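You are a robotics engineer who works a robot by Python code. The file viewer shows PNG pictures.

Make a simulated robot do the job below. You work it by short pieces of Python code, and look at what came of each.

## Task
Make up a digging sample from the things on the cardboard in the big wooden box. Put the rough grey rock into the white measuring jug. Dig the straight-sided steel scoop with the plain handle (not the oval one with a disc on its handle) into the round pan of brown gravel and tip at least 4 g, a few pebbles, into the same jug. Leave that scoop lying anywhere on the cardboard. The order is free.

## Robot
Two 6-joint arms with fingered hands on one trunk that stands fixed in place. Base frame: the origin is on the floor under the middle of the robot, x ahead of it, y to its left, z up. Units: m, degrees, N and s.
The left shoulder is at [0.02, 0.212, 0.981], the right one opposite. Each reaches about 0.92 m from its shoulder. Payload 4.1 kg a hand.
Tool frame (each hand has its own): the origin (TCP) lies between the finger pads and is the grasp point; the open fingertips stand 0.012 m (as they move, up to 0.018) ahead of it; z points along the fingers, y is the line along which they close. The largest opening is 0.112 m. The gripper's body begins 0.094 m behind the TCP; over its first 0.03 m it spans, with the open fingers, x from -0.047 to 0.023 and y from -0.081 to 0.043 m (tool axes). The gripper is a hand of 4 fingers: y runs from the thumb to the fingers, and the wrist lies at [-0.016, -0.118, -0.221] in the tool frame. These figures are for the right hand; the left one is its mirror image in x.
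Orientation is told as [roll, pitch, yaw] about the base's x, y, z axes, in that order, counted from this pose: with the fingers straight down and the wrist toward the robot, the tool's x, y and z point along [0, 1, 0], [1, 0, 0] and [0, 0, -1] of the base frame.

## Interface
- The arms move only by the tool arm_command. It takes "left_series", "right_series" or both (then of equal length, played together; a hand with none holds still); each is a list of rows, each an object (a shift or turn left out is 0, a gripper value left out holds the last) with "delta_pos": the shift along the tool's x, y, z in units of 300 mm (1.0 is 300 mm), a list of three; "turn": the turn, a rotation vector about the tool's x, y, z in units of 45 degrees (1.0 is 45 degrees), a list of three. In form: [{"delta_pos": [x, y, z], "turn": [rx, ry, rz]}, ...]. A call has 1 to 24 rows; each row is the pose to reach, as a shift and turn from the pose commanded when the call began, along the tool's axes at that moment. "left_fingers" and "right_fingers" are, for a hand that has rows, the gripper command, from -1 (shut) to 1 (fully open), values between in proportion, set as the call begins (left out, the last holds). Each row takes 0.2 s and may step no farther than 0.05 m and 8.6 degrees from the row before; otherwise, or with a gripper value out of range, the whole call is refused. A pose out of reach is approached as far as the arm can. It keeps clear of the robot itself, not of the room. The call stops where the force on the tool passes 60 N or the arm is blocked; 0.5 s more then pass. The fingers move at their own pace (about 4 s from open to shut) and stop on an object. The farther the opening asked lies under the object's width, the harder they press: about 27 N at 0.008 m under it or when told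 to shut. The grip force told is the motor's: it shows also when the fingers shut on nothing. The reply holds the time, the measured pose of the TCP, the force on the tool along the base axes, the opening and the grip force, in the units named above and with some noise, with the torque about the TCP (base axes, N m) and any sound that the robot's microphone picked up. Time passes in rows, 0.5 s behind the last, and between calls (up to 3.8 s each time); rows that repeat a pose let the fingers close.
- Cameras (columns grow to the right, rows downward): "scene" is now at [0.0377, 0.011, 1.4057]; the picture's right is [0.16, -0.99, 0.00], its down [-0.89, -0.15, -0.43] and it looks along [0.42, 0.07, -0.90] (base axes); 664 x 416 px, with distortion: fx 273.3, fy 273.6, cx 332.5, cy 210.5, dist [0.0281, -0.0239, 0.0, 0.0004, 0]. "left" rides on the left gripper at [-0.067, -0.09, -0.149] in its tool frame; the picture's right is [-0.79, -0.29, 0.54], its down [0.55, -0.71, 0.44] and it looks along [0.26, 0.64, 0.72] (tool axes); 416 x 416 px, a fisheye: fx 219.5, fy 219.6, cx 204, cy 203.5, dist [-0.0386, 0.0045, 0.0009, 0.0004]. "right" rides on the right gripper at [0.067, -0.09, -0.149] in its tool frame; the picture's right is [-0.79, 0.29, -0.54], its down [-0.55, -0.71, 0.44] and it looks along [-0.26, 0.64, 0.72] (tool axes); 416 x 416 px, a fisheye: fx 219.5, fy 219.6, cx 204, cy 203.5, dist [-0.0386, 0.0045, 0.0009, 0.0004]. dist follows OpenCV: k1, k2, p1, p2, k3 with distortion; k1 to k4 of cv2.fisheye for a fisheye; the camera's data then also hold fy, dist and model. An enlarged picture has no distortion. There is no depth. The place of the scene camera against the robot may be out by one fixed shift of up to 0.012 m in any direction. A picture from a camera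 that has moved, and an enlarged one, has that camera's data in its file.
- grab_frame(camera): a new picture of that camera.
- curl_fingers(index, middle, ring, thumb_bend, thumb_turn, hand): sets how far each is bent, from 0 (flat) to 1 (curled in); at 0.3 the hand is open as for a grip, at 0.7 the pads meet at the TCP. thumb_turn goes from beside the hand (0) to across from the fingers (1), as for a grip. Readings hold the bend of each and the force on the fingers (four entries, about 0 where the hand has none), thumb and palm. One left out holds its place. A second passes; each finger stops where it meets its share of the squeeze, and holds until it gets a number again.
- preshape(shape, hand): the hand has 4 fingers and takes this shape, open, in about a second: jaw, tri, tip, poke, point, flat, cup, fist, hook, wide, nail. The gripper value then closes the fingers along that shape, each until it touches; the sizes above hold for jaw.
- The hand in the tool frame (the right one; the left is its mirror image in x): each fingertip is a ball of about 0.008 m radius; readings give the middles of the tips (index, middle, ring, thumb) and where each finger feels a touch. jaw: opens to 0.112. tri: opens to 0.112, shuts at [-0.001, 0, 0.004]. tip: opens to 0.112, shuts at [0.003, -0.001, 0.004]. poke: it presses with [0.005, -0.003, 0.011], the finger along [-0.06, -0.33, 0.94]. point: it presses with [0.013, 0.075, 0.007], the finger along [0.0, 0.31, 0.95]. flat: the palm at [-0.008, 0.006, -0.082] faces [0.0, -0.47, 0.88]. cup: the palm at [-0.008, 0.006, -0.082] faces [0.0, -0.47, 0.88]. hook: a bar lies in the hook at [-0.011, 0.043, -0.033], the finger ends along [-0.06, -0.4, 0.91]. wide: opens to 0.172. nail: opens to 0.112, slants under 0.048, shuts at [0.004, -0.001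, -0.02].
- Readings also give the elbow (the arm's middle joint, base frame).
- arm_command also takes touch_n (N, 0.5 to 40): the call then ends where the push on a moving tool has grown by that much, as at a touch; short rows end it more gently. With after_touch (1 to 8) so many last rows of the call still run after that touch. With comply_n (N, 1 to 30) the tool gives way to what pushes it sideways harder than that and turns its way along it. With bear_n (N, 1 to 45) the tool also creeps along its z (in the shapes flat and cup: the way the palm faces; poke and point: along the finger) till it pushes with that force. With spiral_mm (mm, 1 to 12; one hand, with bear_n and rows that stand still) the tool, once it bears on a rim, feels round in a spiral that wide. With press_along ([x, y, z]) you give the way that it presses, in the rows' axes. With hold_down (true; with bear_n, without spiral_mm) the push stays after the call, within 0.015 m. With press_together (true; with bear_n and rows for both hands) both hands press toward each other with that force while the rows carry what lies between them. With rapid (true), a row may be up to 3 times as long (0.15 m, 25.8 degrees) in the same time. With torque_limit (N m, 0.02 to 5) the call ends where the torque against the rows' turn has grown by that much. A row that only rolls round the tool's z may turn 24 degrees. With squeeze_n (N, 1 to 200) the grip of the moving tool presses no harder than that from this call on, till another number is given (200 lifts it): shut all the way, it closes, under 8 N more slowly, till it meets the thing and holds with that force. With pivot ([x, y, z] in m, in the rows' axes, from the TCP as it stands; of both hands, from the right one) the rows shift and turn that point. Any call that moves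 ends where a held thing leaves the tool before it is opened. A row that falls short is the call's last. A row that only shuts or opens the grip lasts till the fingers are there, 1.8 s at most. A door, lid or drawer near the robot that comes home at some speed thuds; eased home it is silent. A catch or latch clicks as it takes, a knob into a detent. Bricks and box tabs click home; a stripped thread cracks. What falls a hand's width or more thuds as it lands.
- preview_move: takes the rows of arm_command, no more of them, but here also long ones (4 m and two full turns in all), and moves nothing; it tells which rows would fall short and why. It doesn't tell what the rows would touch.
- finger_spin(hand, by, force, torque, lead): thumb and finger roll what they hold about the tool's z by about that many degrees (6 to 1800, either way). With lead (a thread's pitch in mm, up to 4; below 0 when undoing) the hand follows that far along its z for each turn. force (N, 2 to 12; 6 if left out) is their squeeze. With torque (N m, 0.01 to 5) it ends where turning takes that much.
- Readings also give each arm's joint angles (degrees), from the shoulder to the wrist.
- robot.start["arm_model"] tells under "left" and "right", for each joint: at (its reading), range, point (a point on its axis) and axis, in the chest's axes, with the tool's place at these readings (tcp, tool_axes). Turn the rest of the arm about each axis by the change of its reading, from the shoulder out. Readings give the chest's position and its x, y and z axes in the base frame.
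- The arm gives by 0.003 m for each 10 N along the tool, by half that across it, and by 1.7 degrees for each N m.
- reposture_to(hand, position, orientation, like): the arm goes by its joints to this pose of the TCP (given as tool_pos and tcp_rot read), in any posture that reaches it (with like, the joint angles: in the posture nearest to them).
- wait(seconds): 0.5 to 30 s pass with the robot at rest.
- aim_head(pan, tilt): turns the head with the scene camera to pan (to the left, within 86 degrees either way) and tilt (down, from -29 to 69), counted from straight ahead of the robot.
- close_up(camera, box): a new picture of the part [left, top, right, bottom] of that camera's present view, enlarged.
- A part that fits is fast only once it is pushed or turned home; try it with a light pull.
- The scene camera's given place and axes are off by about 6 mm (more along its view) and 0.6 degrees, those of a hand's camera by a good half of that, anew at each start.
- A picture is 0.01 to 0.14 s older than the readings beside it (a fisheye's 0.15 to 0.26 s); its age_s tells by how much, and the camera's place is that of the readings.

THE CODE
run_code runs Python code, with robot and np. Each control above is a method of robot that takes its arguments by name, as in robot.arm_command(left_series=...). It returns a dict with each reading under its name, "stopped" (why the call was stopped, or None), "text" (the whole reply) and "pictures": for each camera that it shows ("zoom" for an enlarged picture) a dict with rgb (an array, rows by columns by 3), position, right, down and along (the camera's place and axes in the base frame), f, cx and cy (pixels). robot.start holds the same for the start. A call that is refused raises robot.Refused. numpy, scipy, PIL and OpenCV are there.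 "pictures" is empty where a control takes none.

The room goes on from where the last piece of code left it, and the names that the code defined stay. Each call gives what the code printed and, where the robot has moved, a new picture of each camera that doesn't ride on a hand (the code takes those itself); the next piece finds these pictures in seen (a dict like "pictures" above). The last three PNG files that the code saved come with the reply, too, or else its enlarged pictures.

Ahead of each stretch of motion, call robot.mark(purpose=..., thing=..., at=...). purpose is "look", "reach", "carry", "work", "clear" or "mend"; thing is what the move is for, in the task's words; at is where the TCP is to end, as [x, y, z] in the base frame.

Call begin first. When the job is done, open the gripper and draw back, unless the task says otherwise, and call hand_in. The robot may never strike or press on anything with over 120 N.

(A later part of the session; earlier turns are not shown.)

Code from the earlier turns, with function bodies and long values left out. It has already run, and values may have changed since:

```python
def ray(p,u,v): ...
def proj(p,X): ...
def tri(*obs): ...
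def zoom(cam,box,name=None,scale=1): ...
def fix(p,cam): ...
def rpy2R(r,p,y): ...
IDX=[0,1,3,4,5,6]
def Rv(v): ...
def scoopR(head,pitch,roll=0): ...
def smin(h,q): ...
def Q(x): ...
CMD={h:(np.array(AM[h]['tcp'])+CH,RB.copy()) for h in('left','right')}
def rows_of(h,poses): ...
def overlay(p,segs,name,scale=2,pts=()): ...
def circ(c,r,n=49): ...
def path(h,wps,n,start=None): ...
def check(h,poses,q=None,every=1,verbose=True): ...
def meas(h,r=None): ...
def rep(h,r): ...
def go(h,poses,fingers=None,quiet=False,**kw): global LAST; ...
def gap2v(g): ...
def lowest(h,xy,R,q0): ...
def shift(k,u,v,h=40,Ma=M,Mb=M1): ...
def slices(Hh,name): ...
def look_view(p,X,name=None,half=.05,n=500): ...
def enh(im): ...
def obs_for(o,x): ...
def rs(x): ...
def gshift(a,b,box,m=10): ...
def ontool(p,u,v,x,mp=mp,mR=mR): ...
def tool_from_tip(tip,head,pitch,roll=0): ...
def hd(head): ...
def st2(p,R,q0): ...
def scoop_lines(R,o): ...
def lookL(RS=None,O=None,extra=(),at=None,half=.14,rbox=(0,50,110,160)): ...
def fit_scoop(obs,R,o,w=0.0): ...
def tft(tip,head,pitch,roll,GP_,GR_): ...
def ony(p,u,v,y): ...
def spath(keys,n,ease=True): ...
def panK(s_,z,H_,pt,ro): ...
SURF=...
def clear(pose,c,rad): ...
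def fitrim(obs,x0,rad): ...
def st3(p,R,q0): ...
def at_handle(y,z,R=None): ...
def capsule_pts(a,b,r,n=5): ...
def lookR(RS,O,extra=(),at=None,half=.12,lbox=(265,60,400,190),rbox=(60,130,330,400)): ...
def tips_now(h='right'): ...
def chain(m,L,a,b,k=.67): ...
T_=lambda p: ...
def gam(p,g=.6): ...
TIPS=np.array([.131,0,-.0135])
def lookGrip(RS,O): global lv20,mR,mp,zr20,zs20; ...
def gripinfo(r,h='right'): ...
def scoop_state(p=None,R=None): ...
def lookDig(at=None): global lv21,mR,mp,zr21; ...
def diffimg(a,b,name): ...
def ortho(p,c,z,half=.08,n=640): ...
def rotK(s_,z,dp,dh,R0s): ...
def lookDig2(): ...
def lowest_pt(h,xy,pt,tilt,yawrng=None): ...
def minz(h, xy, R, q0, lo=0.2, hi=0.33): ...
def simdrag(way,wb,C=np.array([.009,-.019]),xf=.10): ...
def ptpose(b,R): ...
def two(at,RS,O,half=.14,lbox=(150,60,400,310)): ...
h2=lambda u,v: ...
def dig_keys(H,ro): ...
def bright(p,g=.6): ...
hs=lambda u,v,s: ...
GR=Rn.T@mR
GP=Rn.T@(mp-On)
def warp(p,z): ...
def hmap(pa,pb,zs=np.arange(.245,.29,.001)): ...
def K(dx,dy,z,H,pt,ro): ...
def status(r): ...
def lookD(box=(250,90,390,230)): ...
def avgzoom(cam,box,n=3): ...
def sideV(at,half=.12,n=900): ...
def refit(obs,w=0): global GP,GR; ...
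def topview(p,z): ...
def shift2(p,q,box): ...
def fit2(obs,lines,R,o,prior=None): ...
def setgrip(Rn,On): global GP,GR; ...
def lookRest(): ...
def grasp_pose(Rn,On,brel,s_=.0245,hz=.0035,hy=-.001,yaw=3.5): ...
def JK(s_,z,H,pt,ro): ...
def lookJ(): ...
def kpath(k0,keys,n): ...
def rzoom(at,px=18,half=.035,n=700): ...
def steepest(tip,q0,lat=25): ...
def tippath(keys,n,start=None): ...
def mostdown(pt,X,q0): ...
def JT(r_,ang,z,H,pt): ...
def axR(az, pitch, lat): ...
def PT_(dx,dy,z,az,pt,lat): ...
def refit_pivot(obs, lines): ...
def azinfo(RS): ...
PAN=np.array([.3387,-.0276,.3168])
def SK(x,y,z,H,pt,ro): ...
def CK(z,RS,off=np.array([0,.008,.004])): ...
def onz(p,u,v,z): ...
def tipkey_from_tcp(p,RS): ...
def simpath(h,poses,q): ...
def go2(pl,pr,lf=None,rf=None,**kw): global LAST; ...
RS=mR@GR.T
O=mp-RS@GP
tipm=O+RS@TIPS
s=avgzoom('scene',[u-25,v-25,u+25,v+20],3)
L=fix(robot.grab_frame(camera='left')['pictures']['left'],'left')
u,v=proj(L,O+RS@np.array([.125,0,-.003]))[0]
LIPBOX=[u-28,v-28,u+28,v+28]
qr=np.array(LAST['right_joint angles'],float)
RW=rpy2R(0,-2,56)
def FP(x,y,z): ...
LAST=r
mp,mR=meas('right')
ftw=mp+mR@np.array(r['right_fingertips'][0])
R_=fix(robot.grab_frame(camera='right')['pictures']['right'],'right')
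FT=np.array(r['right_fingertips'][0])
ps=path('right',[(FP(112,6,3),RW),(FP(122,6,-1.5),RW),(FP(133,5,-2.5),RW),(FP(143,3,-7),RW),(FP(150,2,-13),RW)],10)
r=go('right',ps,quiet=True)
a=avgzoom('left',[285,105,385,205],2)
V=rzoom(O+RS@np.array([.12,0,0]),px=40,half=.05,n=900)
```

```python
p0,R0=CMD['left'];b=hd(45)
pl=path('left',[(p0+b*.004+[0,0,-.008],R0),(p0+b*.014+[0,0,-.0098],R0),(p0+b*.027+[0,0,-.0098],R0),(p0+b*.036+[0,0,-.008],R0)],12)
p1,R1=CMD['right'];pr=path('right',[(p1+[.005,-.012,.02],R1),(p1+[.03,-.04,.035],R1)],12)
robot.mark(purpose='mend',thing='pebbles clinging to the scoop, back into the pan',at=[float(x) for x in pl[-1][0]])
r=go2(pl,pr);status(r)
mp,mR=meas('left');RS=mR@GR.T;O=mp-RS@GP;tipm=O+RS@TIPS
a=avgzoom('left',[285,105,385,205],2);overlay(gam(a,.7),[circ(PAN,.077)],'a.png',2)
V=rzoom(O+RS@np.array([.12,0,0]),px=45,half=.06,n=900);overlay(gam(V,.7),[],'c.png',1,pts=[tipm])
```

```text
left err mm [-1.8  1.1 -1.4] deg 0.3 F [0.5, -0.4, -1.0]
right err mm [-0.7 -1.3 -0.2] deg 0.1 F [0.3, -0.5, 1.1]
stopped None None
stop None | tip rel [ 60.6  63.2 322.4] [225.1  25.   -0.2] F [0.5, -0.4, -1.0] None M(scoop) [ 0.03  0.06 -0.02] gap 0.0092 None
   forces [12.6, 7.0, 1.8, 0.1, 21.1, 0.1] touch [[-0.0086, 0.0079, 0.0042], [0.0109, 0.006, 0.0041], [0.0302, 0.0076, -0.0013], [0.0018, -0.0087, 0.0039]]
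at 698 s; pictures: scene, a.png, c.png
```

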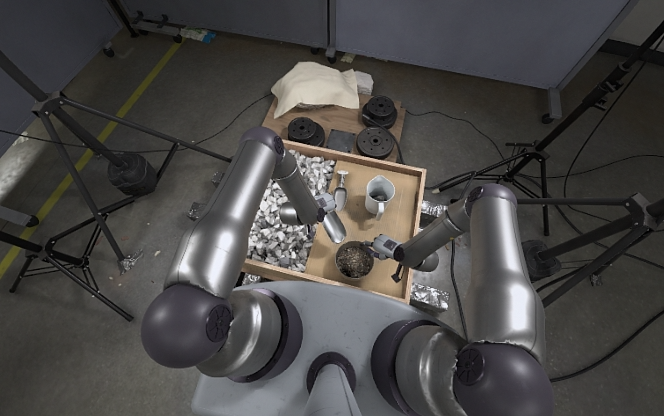

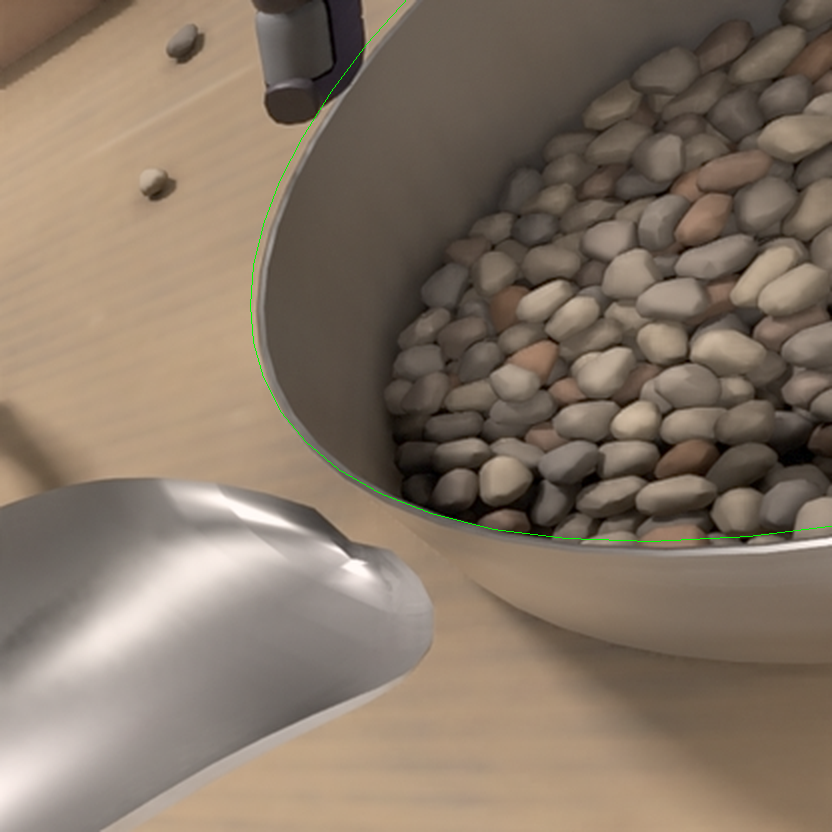

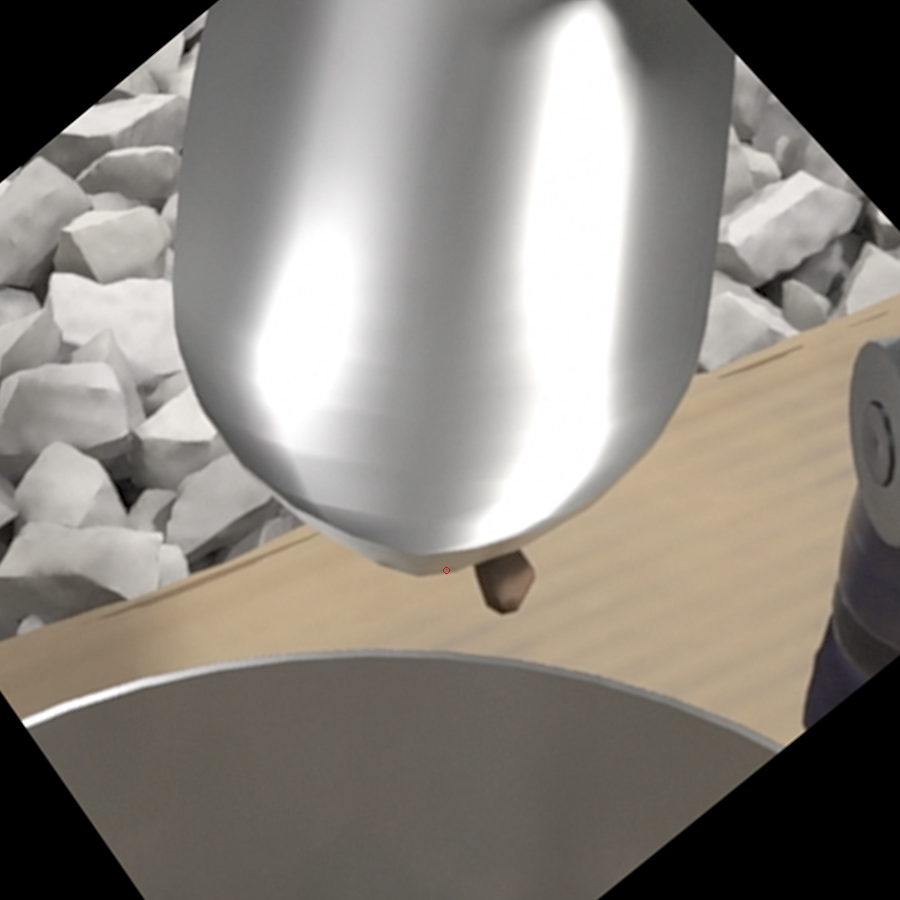

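```python
o,d=ray(V,505,580);os_=RS.T@(o-O);ds=RS.T@d
for x in(.12,.125,.13,.135): print(np.round((os_+ds*(x-os_[0])/ds[0])*1000,1))
o,d=ray(V,430,574);os_=RS.T@(o-O);ds=RS.T@d;print('lip underside',np.round((os_+ds*(.1303-os_[0])/ds[0])*1000,1))
# rim from both hand cameras
from scipy.optimize import least_squares
obs=[(V,u,v) for u,v in((30,717),(130,682),(250,658),(380,650),(500,658),(640,690),(770,743))]+[(a,*hs(u,v,2)) for u,v in((390,18),(330,100),(282,190),(257,290),(275,400),(330,462),(400,505),(500,535),(620,549),(800,548))]
def res(x):
    out=[]
    for p,u,v in obs:
        P=onz(p,u,v,x[2]);out.append(np.hypot(*(P[:2]-x[:2]))-.077)
    return out
sol=least_squares(res,PAN);print(sol.x,np.round(sol.fun*1000,1))
c=SURF[(abs(SURF[:,1])<.004)&(SURF[:,0]>.08)];print(np.round(c*1000,1))
```

```text
[120.    6.6 -35.9]
[125.    7.2 -26.4]
[130.    7.9 -17. ]
[135.    8.5  -7.5]
lip underside [130.3  -2.4 -16.2]
[ 0.3382 -0.0265  0.3165] [-0.   0.1 -0.1 -0.2 -0.1 -0.2 -0.   1.3  0.4 -0.2 -0.5  0.  -0.4 -0.1  0.   0.3  1.4]
[[ 80.7   0.  -18.5]
 [ 85.2   0.  -18.5]
 [ 89.7   0.  -18.5]
 [ 94.1   0.  -18.5]
 [ 98.6   0.  -18.5]
 [103.1   0.  -18.5]
 [107.6   0.  -18.5]
 [112.1   0.  -18.5]
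 [116.6   0.  -18.5]
 [121.    0.  -18.5]
 [125.5   0.  -18.5]
 [130.    0.  -18.5]]
at 698 s; pictures: none, as the robot has not moved
```

```python
PAN=np.array([.3385,-.027,.3165]);RIMP=PAN+hd(45)*.0765
p0,R0=CMD['left'];bias=np.array([-.0018,.001,-.0016]);RS0=R0@GR.T
def RK(x,z): return (RIMP-RS0@np.array([x,0,z])/1000+RS0@GP-bias,R0)
pl=path('left',[RK(130,-28),RK(116,-30),RK(110,-22)],8);pl+=path('left',[RK(115,-18.5),RK(123,-17.2),RK(131,-15),RK(143,-11)],12,start=pl[-1])
print([round(clear(p,PAN,.077),1) for p in pl])
r=go('left',pl,quiet=True);status(r)
mp,mR=meas('left');RS=mR@GR.T;O=mp-RS@GP;tipm=O+RS@TIPS
a=avgzoom('left',[216,60,416,260],2);overlay(gam(a,.7),[circ(PAN,.077)]+scoop_lines(RS,O),'a.png',2)
V=rzoom(O+RS@np.array([.12,0,0]),px=45,half=.06,n=900);overlay(gam(V,.7),[],'c.png',1,pts=[tipm])
```

```text
[12.9, 10.5, 9.7, 12.0, 13.5, 11.4, 7.0, 5.1, 4.5, 3.2, 2.1, 1.7, 1.6, 1.3, 1.9, 6.0, 9.6, 12.4, 14.4, 15.0]
err mm [-1.3  0.4 -1.8] deg 0.3
stop None | tip rel [ 63.3  61.8 319.1] [225.1  25.   -0.2] F [0.6, 0.4, -1.8] None M(scoop) [0.03 0.03 0.01] gap 0.0098 None
   forces [12.9, 6.9, 1.4, 0.1, 20.9, 0.0] touch [[-0.0084, 0.0082, 0.0034], [0.0112, 0.007, 0.0034], [0.0299, 0.0085, -0.001], [0.0014, -0.0081, 0.0038]]
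at 707 s; pictures: scene, a.png, c.png
```

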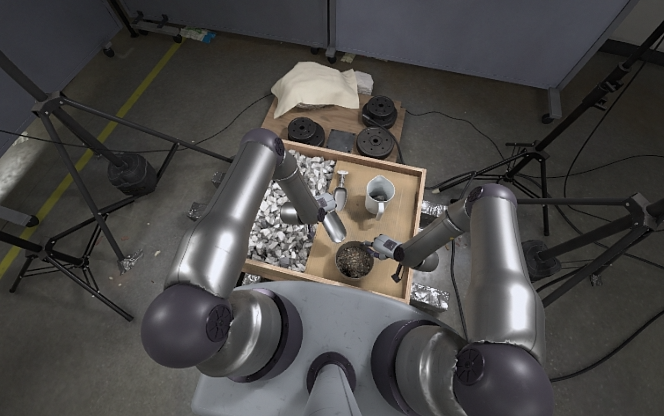

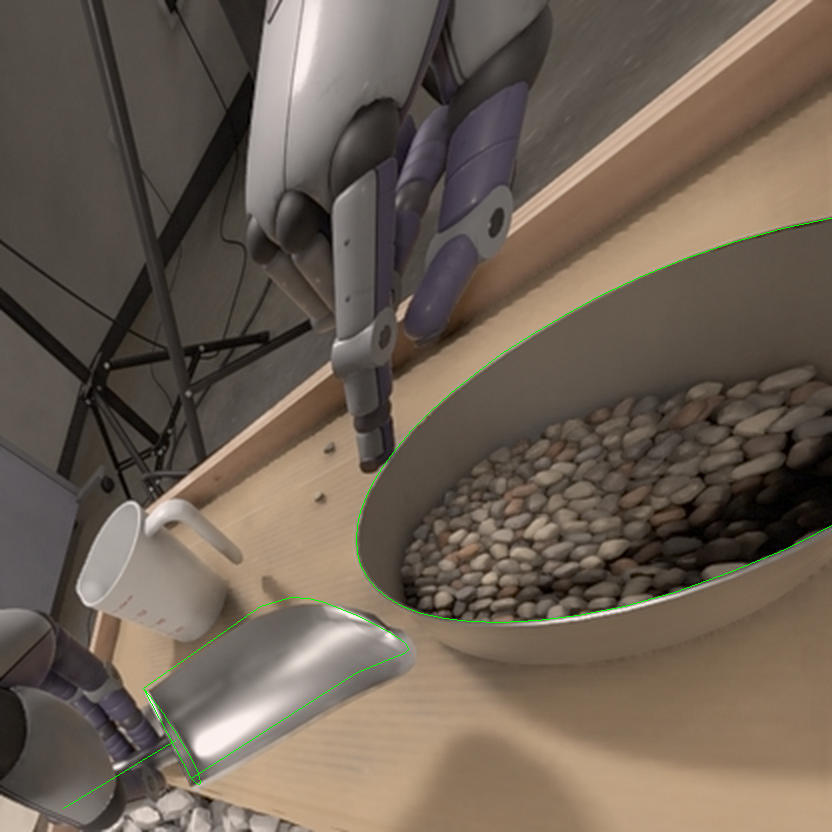

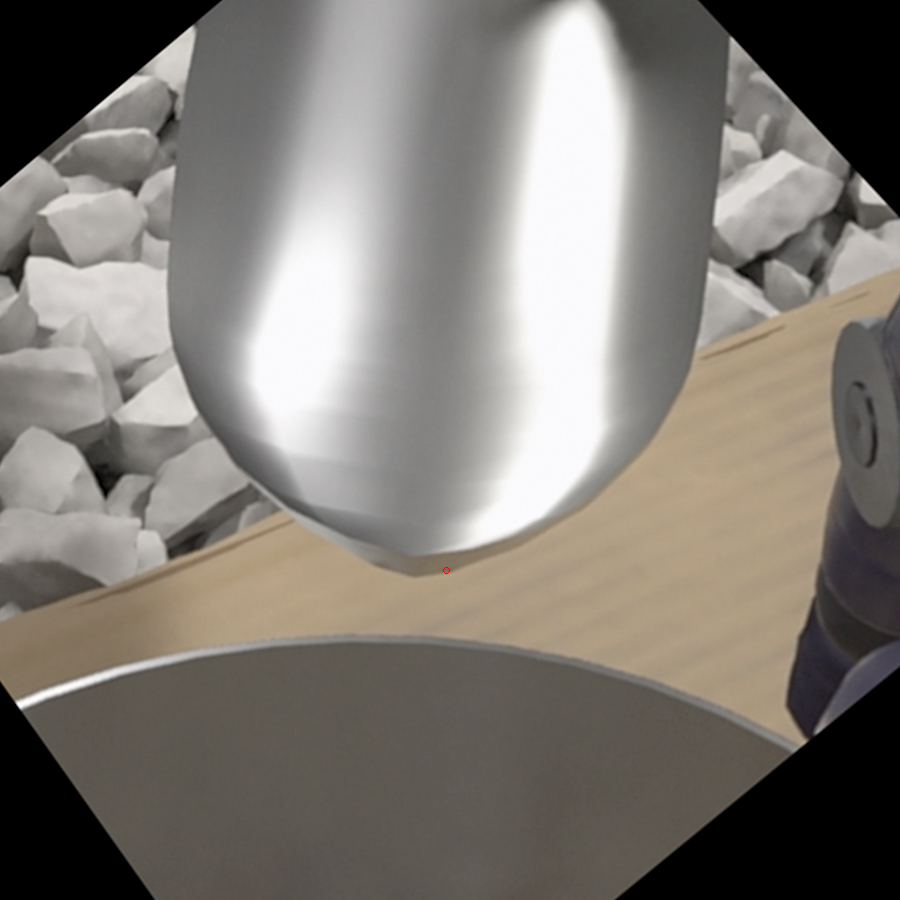

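```python
S=fix(zoom('scene',[290,185,420,295]),'scene')
overlay(gam(S,.8),[np.array([[x,y,.236] for x in np.linspace(.25,.6,8)]) for y in(.1,.15)]+[np.array([[x,y,.236] for y in np.linspace(0,.2,8)]) for x in(.3,.4,.5)],'a.png',1.7)
ql=np.array(LAST['left_joint angles'],float);print(ql)
for xy in((.43,.11),(.45,.11),(.45,.12),(.47,.12)):
  for H in(180,190,200):
    print(xy,H,[ (ro,round(minz('left',xy,scoopR(H,0,ro)@GR,np.array([15,105,0,70,-40,-30,-40.])),3)) for ro in(-15,-8,0,8)])
```

```text
[  7.9  95.3   0.   96.1 -11.8 -48.9 -62. ]
(0.43, 0.11) 180 [(-15, 0.33), (-8, 0.304), (0, 0.309), (8, 0.328)]
(0.43, 0.11) 190 [(-15, 0.292), (-8, 0.28), (0, 0.29), (8, 0.307)]
(0.43, 0.11) 200 [(-15, 0.266), (-8, 0.265), (0, 0.272), (8, 0.286)]
(0.45, 0.11) 180 [(-15, 0.33), (-8, 0.326), (0, 0.324), (8, 0.33)]
(0.45, 0.11) 190 [(-15, 0.32), (-8, 0.293), (0, 0.304), (8, 0.32)]
(0.45, 0.11) 200 [(-15, 0.278), (-8, 0.277), (0, 0.284), (8, 0.297)]
(0.45, 0.12) 180 [(-15, 0.33), (-8, 0.33), (0, 0.325), (8, 0.33)]
(0.45, 0.12) 190 [(-15, 0.325), (-8, 0.293), (0, 0.304), (8, 0.32)]
(0.45, 0.12) 200 [(-15, 0.277), (-8, 0.277), (0, 0.284), (8, 0.297)]
(0.47, 0.12) 180 [(-15, 0.33), (-8, 0.33), (0, 0.33), (8, 0.33)]
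(0.47, 0.12) 190 [(-15, 0.33), (-8, 0.309), (0, 0.319), (8, 0.33)]
(0.47, 0.12) 200 [(-15, 0.291), (-8, 0.29), (0, 0.297), (8, 0.311)]
at 711 s; pictures: a.png
```

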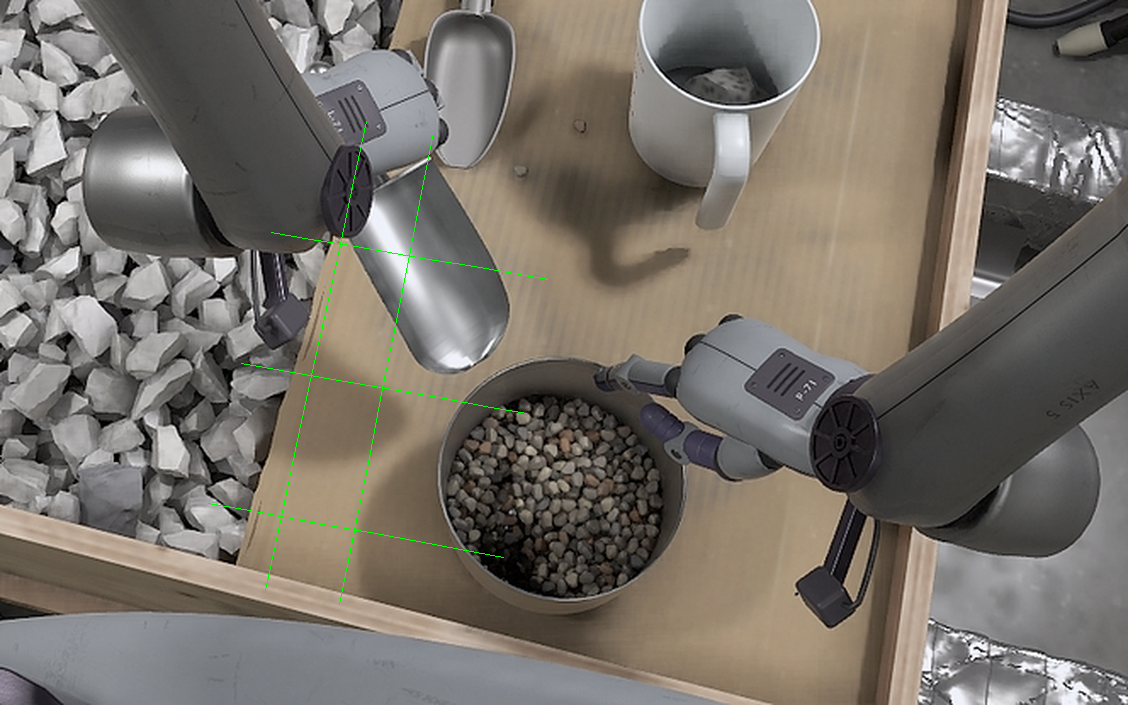

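```python
edge=lambda x:.174-(x-.28)*.085
res=[]
for x in np.arange(.42,.521,.01):
  for y in np.arange(.04,.141,.01):
    for H in range(195,301,10):
        RS_=scoopR(H,0,0);p=np.array([x,y,.26]);P=np.vstack([(SURF-GP)@RS_.T+p,(np.array([[-.08,.012,0],[-.08,-.012,0]])-GP)@RS_.T+p])
        cp=(np.hypot(*(P[:,:2]-PAN[:2]).T)-.077).min();ce=(edge(P[:,0])-P[:,1]).min();cf=(P[:,0]-.25).min();cj=(np.hypot(*(P[:,:2]-[.54,-.1]).T)-.015).min()
        if min(cp,ce,cf,cj)<.006: continue
        zs=[(round(minz('left',(x,y),scoopR(H,0,ro)@GR,np.array([15,105,0,80,-10+(H-220)*.8,-40,-60.])),3),ro) for ro in(-10,0,10)]
        res.append((min(zs),round(x,2),round(y,2),H,np.round(np.array([cp,ce,cj])*1000),zs))
for r_ in sorted(res,key=lambda r:r[0])[:25]: print(r_)
```

```text
((0.265, -10), np.float64(0.42), np.float64(0.12), 195, array([  9.,  12., 209.]), [(0.265, -10), (0.275, 0), (0.295, 10)])
((0.27, -10), np.float64(0.47), np.float64(0.08), 265, array([10., 12., 50.]), [(0.27, -10), (0.283, 0), (0.309, 10)])
((0.271, -10), np.float64(0.43), np.float64(0.12), 195, array([  7.,  11., 204.]), [(0.271, -10), (0.281, 0), (0.301, 10)])
((0.271, -10), np.float64(0.49), np.float64(0.08), 255, array([ 9., 11., 53.]), [(0.271, -10), (0.278, 0), (0.296, 10)])
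((0.272, -10), np.float64(0.48), np.float64(0.08), 265, array([20., 11., 42.]), [(0.272, -10), (0.284, 0), (0.309, 10)])
((0.273, -10), np.float64(0.45), np.float64(0.08), 275, array([ 8., 14., 49.]), [(0.273, -10), (0.294, 0), (0.327, 10)])
((0.273, -10), np.float64(0.47), np.float64(0.07), 265, array([11., 22., 45.]), [(0.273, -10), (0.287, 0), (0.313, 10)])
((0.274, -10), np.float64(0.46), np.float64(0.08), 275, array([18., 13., 42.]), [(0.274, -10), (0.293, 0), (0.325, 10)])
((0.274, -10), np.float64(0.49), np.float64(0.07), 255, array([11., 21., 48.]), [(0.274, -10), (0.282, 0), (0.301, 10)])
((0.274, -10), np.float64(0.49), np.float64(0.08), 265, array([30., 10., 35.]), [(0.274, -10), (0.285, 0), (0.309, 10)])
((0.275, -10), np.float64(0.47), np.float64(0.08), 275, array([28., 13., 34.]), [(0.275, -10), (0.293, 0), (0.323, 10)])
((0.275, -10), np.float64(0.48), np.float64(0.07), 265, array([21., 21., 36.]), [(0.275, -10), (0.288, 0), (0.313, 10)])
((0.275, -10), np.float64(0.5), np.float64(0.08), 255, array([19., 10., 45.]), [(0.275, -10), (0.28, 0), (0.297, 10)])
((0.276, -10), np.float64(0.43), np.float64(0.09), 285, array([ 7.,  9., 58.]), [(0.276, -10), (0.304, 0), (0.33, 10)])
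((0.276, -10), np.float64(0.44), np.float64(0.09), 285, array([16.,  8., 51.]), [(0.276, -10), (0.303, 0), (0.33, 10)])
((0.276, -10), np.float64(0.45), np.float64(0.07), 275, array([ 8., 24., 44.]), [(0.276, -10), (0.299, 0), (0.33, 10)])
((0.276, -10), np.float64(0.45), np.float64(0.09), 285, array([26.,  7., 45.]), [(0.276, -10), (0.302, 0), (0.33, 10)])
((0.276, -10), np.float64(0.46), np.float64(0.09), 285, array([36.,  6., 40.]), [(0.276, -10), (0.301, 0), (0.33, 10)])
((0.276, -10), np.float64(0.47), np.float64(0.06), 265, array([11., 32., 40.]), [(0.276, -10), (0.291, 0), (0.317, 10)])
((0.277, -10), np.float64(0.46), np.float64(0.07), 275, array([18., 23., 36.]), [(0.277, -10), (0.297, 0), (0.329, 10)])
((0.277, -10), np.float64(0.48), np.float64(0.08), 275, array([38., 12., 28.]), [(0.277, -10), (0.293, 0), (0.322, 10)])
((0.277, -10), np.float64(0.5), np.float64(0.08), 265, array([40.,  9., 28.]), [(0.277, -10), (0.287, 0), (0.309, 10)])
((0.277, -10), np.float64(0.51), np.float64(0.08), 245, array([ 9., 12., 58.]), [(0.277, -10), (0.279, 0), (0.292, 10)])
((0.278, -10), np.float64(0.47), np.float64(0.07), 275, array([27., 23., 27.]), [(0.278, -10), (0.297, 0), (0.328, 10)])
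((0.278, -10), np.float64(0.48), np.float64(0.06), 265, array([21., 31., 31.]), [(0.278, -10), (0.291, 0), (0.317, 10)])
at 711 s; pictures: none, as the robot has not moved
```

```python
from scipy.optimize import minimize
HND=np.array([[-.08,.011,.005],[-.08,-.011,.005],[-.07,0,-.007]]);ALL=np.vstack([SURF,HND]);ZC=.2355
def ev(v):
    x,y,H,pt,ro=v;RS_=scoopR(H,pt,ro);P=(ALL-GP)@RS_.T;z=ZC-P[:,2].min();p=np.array([x,y,z]);P=P+p
    cp=(np.hypot(*(P[:,:2]-PAN[:2]).T)-.077).min();ce=(edge(P[:,0])-P[:,1]).min();cf=(P[:,0]-.248).min();cj=(np.hypot(*(P[:,:2]-[.54,-.1]).T)-.015).min()
    zm=minz('left',(x,y),RS_@GR,np.array([15,105,0,80,-10+(H-220)*.8,-40,-60.]),lo=.23,hi=.31)
    com=(p+RS_@(np.array([.03,0,-.004])-GP))[2]-(ZC+.0145)
    return z,zm,com,np.array([cp,ce,cf,cj])
res=[]
for x,y,H in((.42,.115,192),(.42,.12,195),(.415,.122,197),(.475,.075,262),(.465,.075,268),(.485,.075,257),(.46,.075,272)):
  for pt in(-6,-3,0,3,6):
    for ro in(-24,-18,-12,-6):
        z,zm,com,c=ev((x,y,H,pt,ro))
        if zm<z+.002: res.append((round(com*1000,1),x,y,H,pt,ro,round(z,4),round(zm,4),np.round(c*1000)))
for r_ in sorted(res,key=lambda r:r[0])[:25]: print(r_)
```

```text
(np.float64(0.4), 0.415, 0.122, 197, 0, -12, np.float64(0.2597), 0.2594, array([  7.,  10.,  17., 212.]))
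(np.float64(5.1), 0.42, 0.115, 192, 3, -6, np.float64(0.2673), 0.2631, array([  9.,  20.,  21., 207.]))
(np.float64(5.1), 0.42, 0.12, 195, 3, -6, np.float64(0.2673), 0.2581, array([  8.,  13.,  23., 209.]))
(np.float64(5.1), 0.415, 0.122, 197, 3, -6, np.float64(0.2673), 0.2525, array([  8.,   9.,  19., 212.]))
(np.float64(5.6), 0.42, 0.115, 192, 3, -12, np.float64(0.2677), 0.2594, array([  9.,  20.,  21., 206.]))
(np.float64(5.6), 0.42, 0.12, 195, 3, -12, np.float64(0.2677), 0.255, array([  8.,  13.,  22., 208.]))
(np.float64(5.6), 0.415, 0.122, 197, 3, -12, np.float64(0.2677), 0.2487, array([  7.,  10.,  18., 212.]))
(np.float64(6.2), 0.415, 0.122, 197, 3, -18, np.float64(0.268), 0.2631, array([  7.,  10.,  17., 211.]))
(np.float64(6.7), 0.415, 0.122, 197, 3, -24, np.float64(0.2682), 0.2662, array([  7.,  10.,  17., 212.]))
(np.float64(10.3), 0.42, 0.115, 192, 6, -6, np.float64(0.2753), 0.2544, array([  9.,  20.,  23., 207.]))
(np.float64(10.3), 0.42, 0.12, 195, 6, -6, np.float64(0.2753), 0.2494, array([  8.,  13.,  24., 209.]))
(np.float64(10.3), 0.415, 0.122, 197, 6, -6, np.float64(0.2753), 0.2437, array([  8.,  10.,  20., 212.]))
(np.float64(10.7), 0.42, 0.115, 192, 6, -12, np.float64(0.2755), 0.2494, array([  9.,  21.,  22., 206.]))
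(np.float64(10.7), 0.42, 0.12, 195, 6, -12, np.float64(0.2755), 0.2437, array([  8.,  13.,  24., 208.]))
(np.float64(10.7), 0.415, 0.122, 197, 6, -12, np.float64(0.2755), 0.2381, array([  7.,  10.,  19., 212.]))
(np.float64(10.7), 0.475, 0.075, 262, 6, -12, np.float64(0.2755), 0.2744, array([ 11.,  16., 177.,  51.]))
(np.float64(10.7), 0.465, 0.075, 268, 6, -12, np.float64(0.2755), 0.275, array([ 13.,  17., 180.,  49.]))
(np.float64(10.7), 0.485, 0.075, 257, 6, -12, np.float64(0.2755), 0.2756, array([ 10.,  15., 176.,  52.]))
(np.float64(10.7), 0.46, 0.075, 272, 6, -12, np.float64(0.2755), 0.2762, array([ 15.,  18., 180.,  46.]))
(np.float64(11.3), 0.42, 0.115, 192, 6, -18, np.float64(0.2758), 0.2538, array([  9.,  21.,  22., 206.]))
(np.float64(11.3), 0.42, 0.12, 195, 6, -18, np.float64(0.2758), 0.2431, array([  8.,  13.,  23., 208.]))
(np.float64(11.3), 0.415, 0.122, 197, 6, -18, np.float64(0.2758), 0.2369, array([  7.,  10.,  19., 211.]))
(np.float64(11.3), 0.475, 0.075, 262, 6, -18, np.float64(0.2758), 0.2744, array([ 12.,  16., 177.,  52.]))
(np.float64(11.3), 0.465, 0.075, 268, 6, -18, np.float64(0.2758), 0.2725, array([ 14.,  17., 181.,  50.]))
(np.float64(11.3), 0.485, 0.075, 257, 6, -18, np.float64(0.2758), 0.2769, array([ 11.,  15., 176.,  53.]))
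at 711 s; pictures: none, as the robot has not moved
```

```python
v=(.414,.114,192.5,1.5,-10);print(ev(v));z=ev(v)[0]
RSd=scoopR(*v[2:]);PD=np.array([v[0],v[1],z])
keys=[SK(.365,.083,.317,209,16,-3),SK(.285,.088,.288,196,6,-8),tipkey_from_tcp(PD+[.001,0,.007],RSd)]
pl=tippath(keys,16);check('left',pl,every=2);print([clear(p,PAN,.077) for p in pl])
qr=np.array(LAST['right_joint angles'],float)
for P in((.479,-.163),(.471,-.217)):
    out=[]
    for yaw in range(20,91,10):
      for ro in(-16,-8,0,8):
        for pt in(-16,-8,0,8):
            R=rpy2R(ro,pt,yaw);off=R@np.array([.004,-.001,-.011]);zm=minz('right',np.array(P)-off[:2],R,np.array([0,110,0,70,-20,-30,-40.]),lo=.2,hi=.3)
            out.append((round(zm+off[2],4),ro,pt,yaw,round(np.degrees(np.arcsin(R[2,1]))),round(np.degrees(np.arcsin(R[2,0])))))
    print(P,sorted(out)[:14]);print([o for o in out if o[1]==0 and o[2]==0])
```

```text
(np.float64(0.2635140815894032), 0.26125, np.float64(0.002800215819209695), array([0.0081, 0.0214, 0.0144, 0.2089]))
0 [0.497 0.131 0.402] [ 19.  -3. -53.] [  9.  95.  96. -14. -47. -62.] e0.0 dq2 s0.105 step 0.004 1.2
2 [0.499 0.142 0.396] [ 17.  -3. -57.] [ 12.  94.  94. -22. -41. -60.] e0.0 dq5 s0.092 step 0.007 2.6
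4 [0.497 0.152 0.387] [ 13.  -2. -62.] [ 16.  93.  91. -34. -34. -54.] e0.0 dq6 s0.072 step 0.007 3.4
6 [0.488 0.15  0.375] [ 10.  -1. -68.] [ 18.  94.  88. -46. -27. -47.] e0.0 dq6 s0.054 step 0.009 3.5
8 [0.464 0.14  0.356] [  5.   1. -73.] [ 19.  97.  86. -56. -21. -40.] e0.0 dq5 s0.041 step 0.018 3.5
10 [0.438 0.13  0.332] [  1.   2. -77.] [ 20. 100.  83. -70. -17. -30.] e0.0 dq7 s0.029 step 0.018 2.9
12 [0.424 0.122 0.304] [ -2.   3. -80.] [ 23. 105.  75. -95. -14.  -9.] e0.0 dq15 s0.016 step 0.016 2.0
14 [0.417 0.116 0.278] [ -4.   4. -82.] [  28.  112.   60. -136.  -18.   28.] e0.0 dq19 s0.015 step 0.012 1.1
15 [0.415 0.114 0.271] [ -5.   4. -82.] [  29.  115.   54. -145.  -20.   36.] e0.0 dq9 s0.019 step 0.008 0.7
[17.1, 20.0, 23.4, 26.5, 28.6, 28.6, 24.3, 19.1, 13.9, 12.1, 11.3, 12.3, 10.9, 9.5, 8.5, 7.9]
(0.479, -0.163) [(np.float64(0.2517), -16, 8, 70, -8, -16), (np.float64(0.2525), -16, 8, 80, -8, -16), (np.float64(0.254), -16, 8, 60, -8, -16), (np.float64(0.2541), -8, 8, 60, -8, -8), (np.float64(0.2548), -16, 0, 60, 0, -16), (np.float64(0.2548), -16, 0, 70, 0, -16), (np.float64(0.2549), -8, 0, 50, 0, -8), (np.float64(0.2549), -8, 8, 50, -8, -8), (np.float64(0.2556), -8, 0, 60, 0, -8), (np.float64(0.2557), -8, 8, 70, -8, -8), (np.float64(0.2563), 0, 0, 40, 0, 0), (np.float64(0.2563), 0, 8, 40, -8, 0), (np.float64(0.2563), 0, 8, 50, -8, 0), (np.float64(0.2564), -8, 0, 40, 0, -8)]
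[(np.float64(0.2594), 0, 0, 20, 0, 0), (np.float64(0.2571), 0, 0, 30, 0, 0), (np.float64(0.2563), 0, 0, 40, 0, 0), (np.float64(0.2587), 0, 0, 50, 0, 0), (np.float64(0.2672), 0, 0, 60, 0, 0), (np.float64(0.2837), 0, 0, 70, 0, 0), (np.float64(0.3016), 0, 0, 80, 0, 0), (np.float64(0.311), 0, 0, 90, 0, 0)]
(0.471, -0.217) [(np.float64(0.24), -16, 8, 60, -8, -16), (np.float64(0.24), -16, 8, 70, -8, -16), (np.float64(0.2416), -8, 8, 50, -8, -8), (np.float64(0.2423), -16, 8, 50, -8, -16), (np.float64(0.2424), -8, 8, 60, -8, -8), (np.float64(0.2431), -16, 0, 60, 0, -16), (np.float64(0.2431), -8, 0, 40, 0, -8), (np.float64(0.2432), -8, 8, 40, -8, -8), (np.float64(0.2438), -16, 0, 50, 0, -16), (np.float64(0.2438), 0, 8, 30, -8, 0), (np.float64(0.2438), 0, 8, 40, -8, 0), (np.float64(0.2439), -16, 8, 80, -8, -16), (np.float64(0.2439), -8, 0, 50, 0, -8), (np.float64(0.2446), 0, 0, 30, 0, 0)]
[(np.float64(0.2454), 0, 0, 20, 0, 0), (np.float64(0.2446), 0, 0, 30, 0, 0), (np.float64(0.2462), 0, 0, 40, 0, 0), (np.float64(0.2524), 0, 0, 50, 0, 0), (np.float64(0.2665), 0, 0, 60, 0, 0), (np.float64(0.2837), 0, 0, 70, 0, 0), (np.float64(0.3024), 0, 0, 80, 0, 0), (np.float64(0.311), 0, 0, 90, 0, 0)]
at 711 s; pictures: none, as the robot has not moved
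```

```python
robot.mark(purpose='carry',thing='straight-sided steel scoop',at=[float(x) for x in PD])
r=robot.preshape(shape='tip',hand='right');LAST=r;print(r['right_fingertips'],CMD['right'][0])
P1=np.array([.479,-.163,.239]);RP=rpy2R(-3,0,45)
pl=tippath(keys,22)
pr=path('right',[((.44,-.15,.345),rpy2R(-1,-1,49)),(P1+[0,0,.038]-RP@[.003,0,0],RP)],22);check('right',pr,every=7)
r=go2(pl,pr,rf=gap2v(.03));status(r);print(r['right_fingertips'],r['right_finger_gap'])
mp,mR=meas('left');RS=mR@GR.T;O=mp-RS@GP
a=avgzoom('left',[216,60,416,260],2);overlay(gam(a,.7),[circ(PAN,.077)]+scoop_lines(RS,O),'a.png',2)
V=rzoom(P1+[0,0,.012],px=40,half=.05,n=900);overlay(gam(V,.7),[],'c.png',1,pts=[P1])
S=fix(zoom('scene',[290,185,420,295]),'scene');overlay(gam(S,.8),[],'b.png',1.7)
```

```text
[[0.0121, 0.0622, 0.0038], [-0.011, -0.0165, -0.0357], [-0.0263, -0.0217, -0.0456], [0.0016, -0.0619, 0.0028]] [ 0.3639 -0.1113  0.3537]
0 [ 0.365 -0.112  0.354] [-0. -2. 56.] [ 18.  99. 102. -29. -41. -53.] e0.0 dq0 s-0.089 step 0.001 0.1
7 [ 0.412 -0.137  0.351] [-0. -1. 52.] [ 19.  98.  96. -31. -36. -47.] e0.0 dq1 s-0.080 step 0.010 0.8
14 [ 0.463 -0.159  0.321] [-2. -1. 47.] [ 20. 102.  81. -33. -30. -40.] e0.0 dq3 s-0.065 step 0.011 0.6
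21 [ 0.481 -0.165  0.277] [-3.  0. 45.] [ 22. 110.  66. -38. -25. -34.] e0.0 dq0 s-0.051 step 0.001 0.0
left err mm [-2.1 -0.3 -2. ] deg 0.5 F [-0.1, 0.0, -1.2]
right err mm [-2.  -0.4 -0.2] deg 0.3 F [-0.9, 0.1, -0.8]
stopped None None
stop None | tip rel [-76.9 109.5 246.3] [192.9   1.3 -10.2] F [-0.1, 0.0, -1.2] None M(scoop) [-0.    0.07  0.02] gap 0.0095 None
   forces [13.3, 6.3, 1.7, 0.0, 21.1, 0.0] touch [[-0.0083, 0.0075, 0.0037], [0.0109, 0.0067, 0.0034], [0.03, 0.0079, -0.0001], [0.0, -0.0078, 0.0025]]
[[0.0083, 0.0218, 0.0055], [-0.0116, -0.0156, -0.0351], [-0.0265, -0.0205, -0.045], [-0.0003, -0.0236, 0.0037]] 0.028
at 718 s; pictures: scene, a.png, c.png, b.png
```

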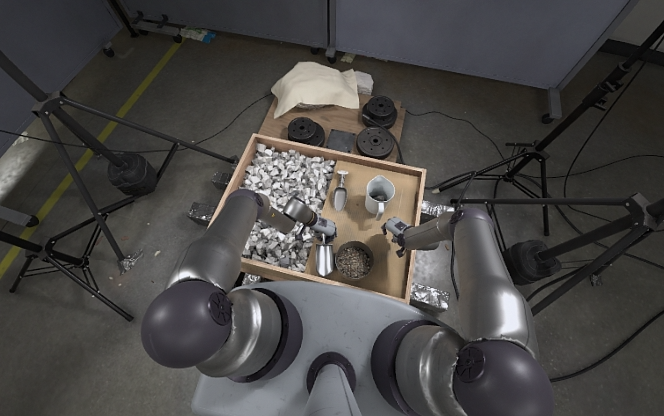

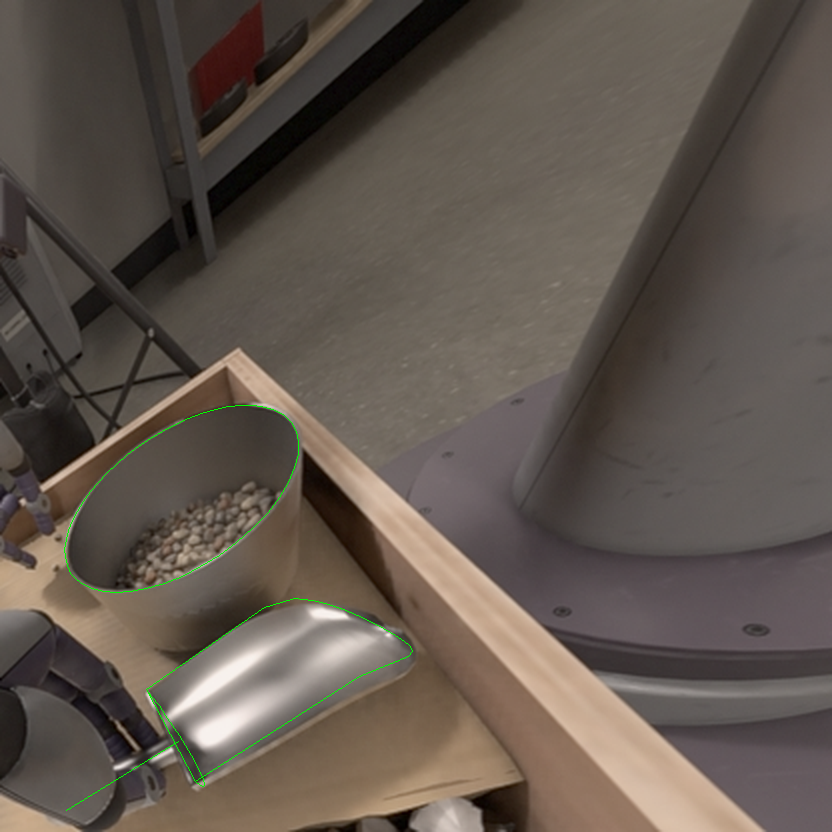

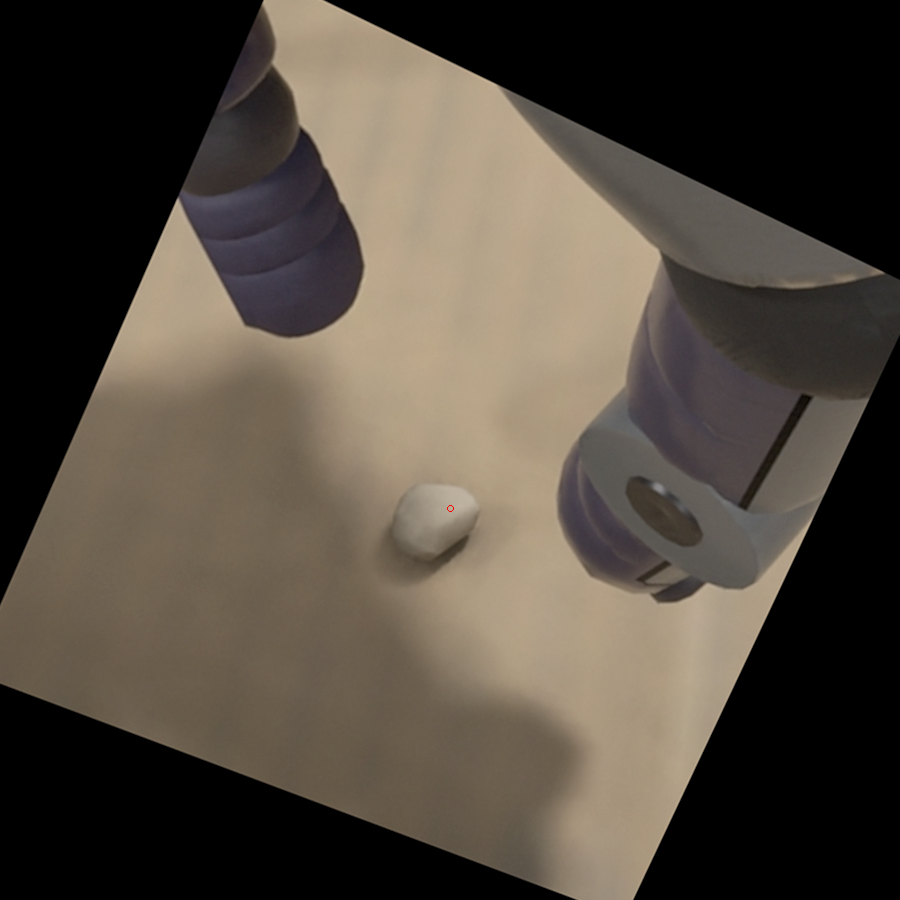

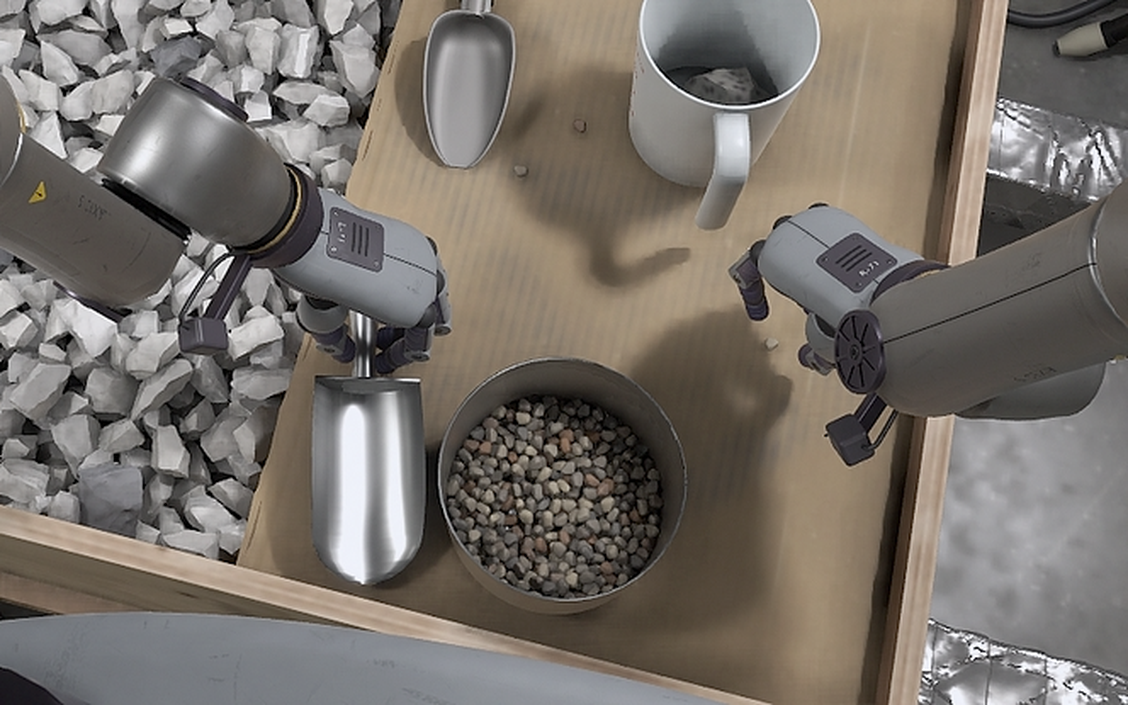

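```python
p0,R0=CMD['left'];R1=scoopR(192.5,1,-10)@GR
ps=path('left',[(p0+[0,0,-.008],R1)],5);check('left',ps,every=4)
r=go('left',ps,quiet=True,touch_n=3);status(r)
p0,R0=CMD['left']
robot.mark(purpose='clear',thing='straight-sided steel scoop',at=[float(x) for x in p0+[.01,.02,.08]])
ps=[(p0,R0)]*5+path('left',[(p0+[0,.004,.03],R0),(p0+[.01,.02,.08],Rv([0,0,8])@R0)],10)
r=go('left',ps,fingers=gap2v(.05),quiet=True);print(r['left_finger forces'],r['left_force'],r.get('sound'),r['left_joint angles'])
a=avgzoom('left',[200,100,416,316],1);overlay(gam(a,.7),[],'a.png',2)
S=fix(zoom('scene',[290,185,420,295]),'scene');overlay(gam(S,.8),[],'b.png',1.7)
```

```text
0 [0.415 0.114 0.27 ] [ -5.   4. -82.] [  29.  115.   54. -145.  -21.   37.] e0.0 dq2 s0.020 step 0.001 0.1
4 [0.415 0.114 0.263] [ -5.   4. -82.] [  30.  118.   48. -151.  -24.   42.] e0.0 dq1 s0.024 step 0.001 0.1
err mm [-2.1 -1.2 -0.4] deg 0.3
stop None | tip rel [-77.3 109.5 241.2] [192.5   0.8 -10.2] F [-0.2, -0.1, 0.7] None M(scoop) [0.   0.02 0.01] gap 0.0095 None
   forces [13.4, 6.6, 1.7, 0.0, 21.3, 0.0] touch [[-0.0079, 0.0079, 0.0038], [0.0109, 0.0073, 0.0034], [0.0296, 0.0078, 0.0005], [0.0011, -0.0084, 0.0045]]
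err mm [-1.6 -0.1 -0.1] deg 0.5
[0.0, 0.0, 0.0, 0.1, 0.0, 0.0] [0.0, -1.1, 0.1] None [20.6, 98.5, 0.0, 84.7, -78.2, -13.6, -15.6]
at 728 s; pictures: scene, a.png, b.png
```

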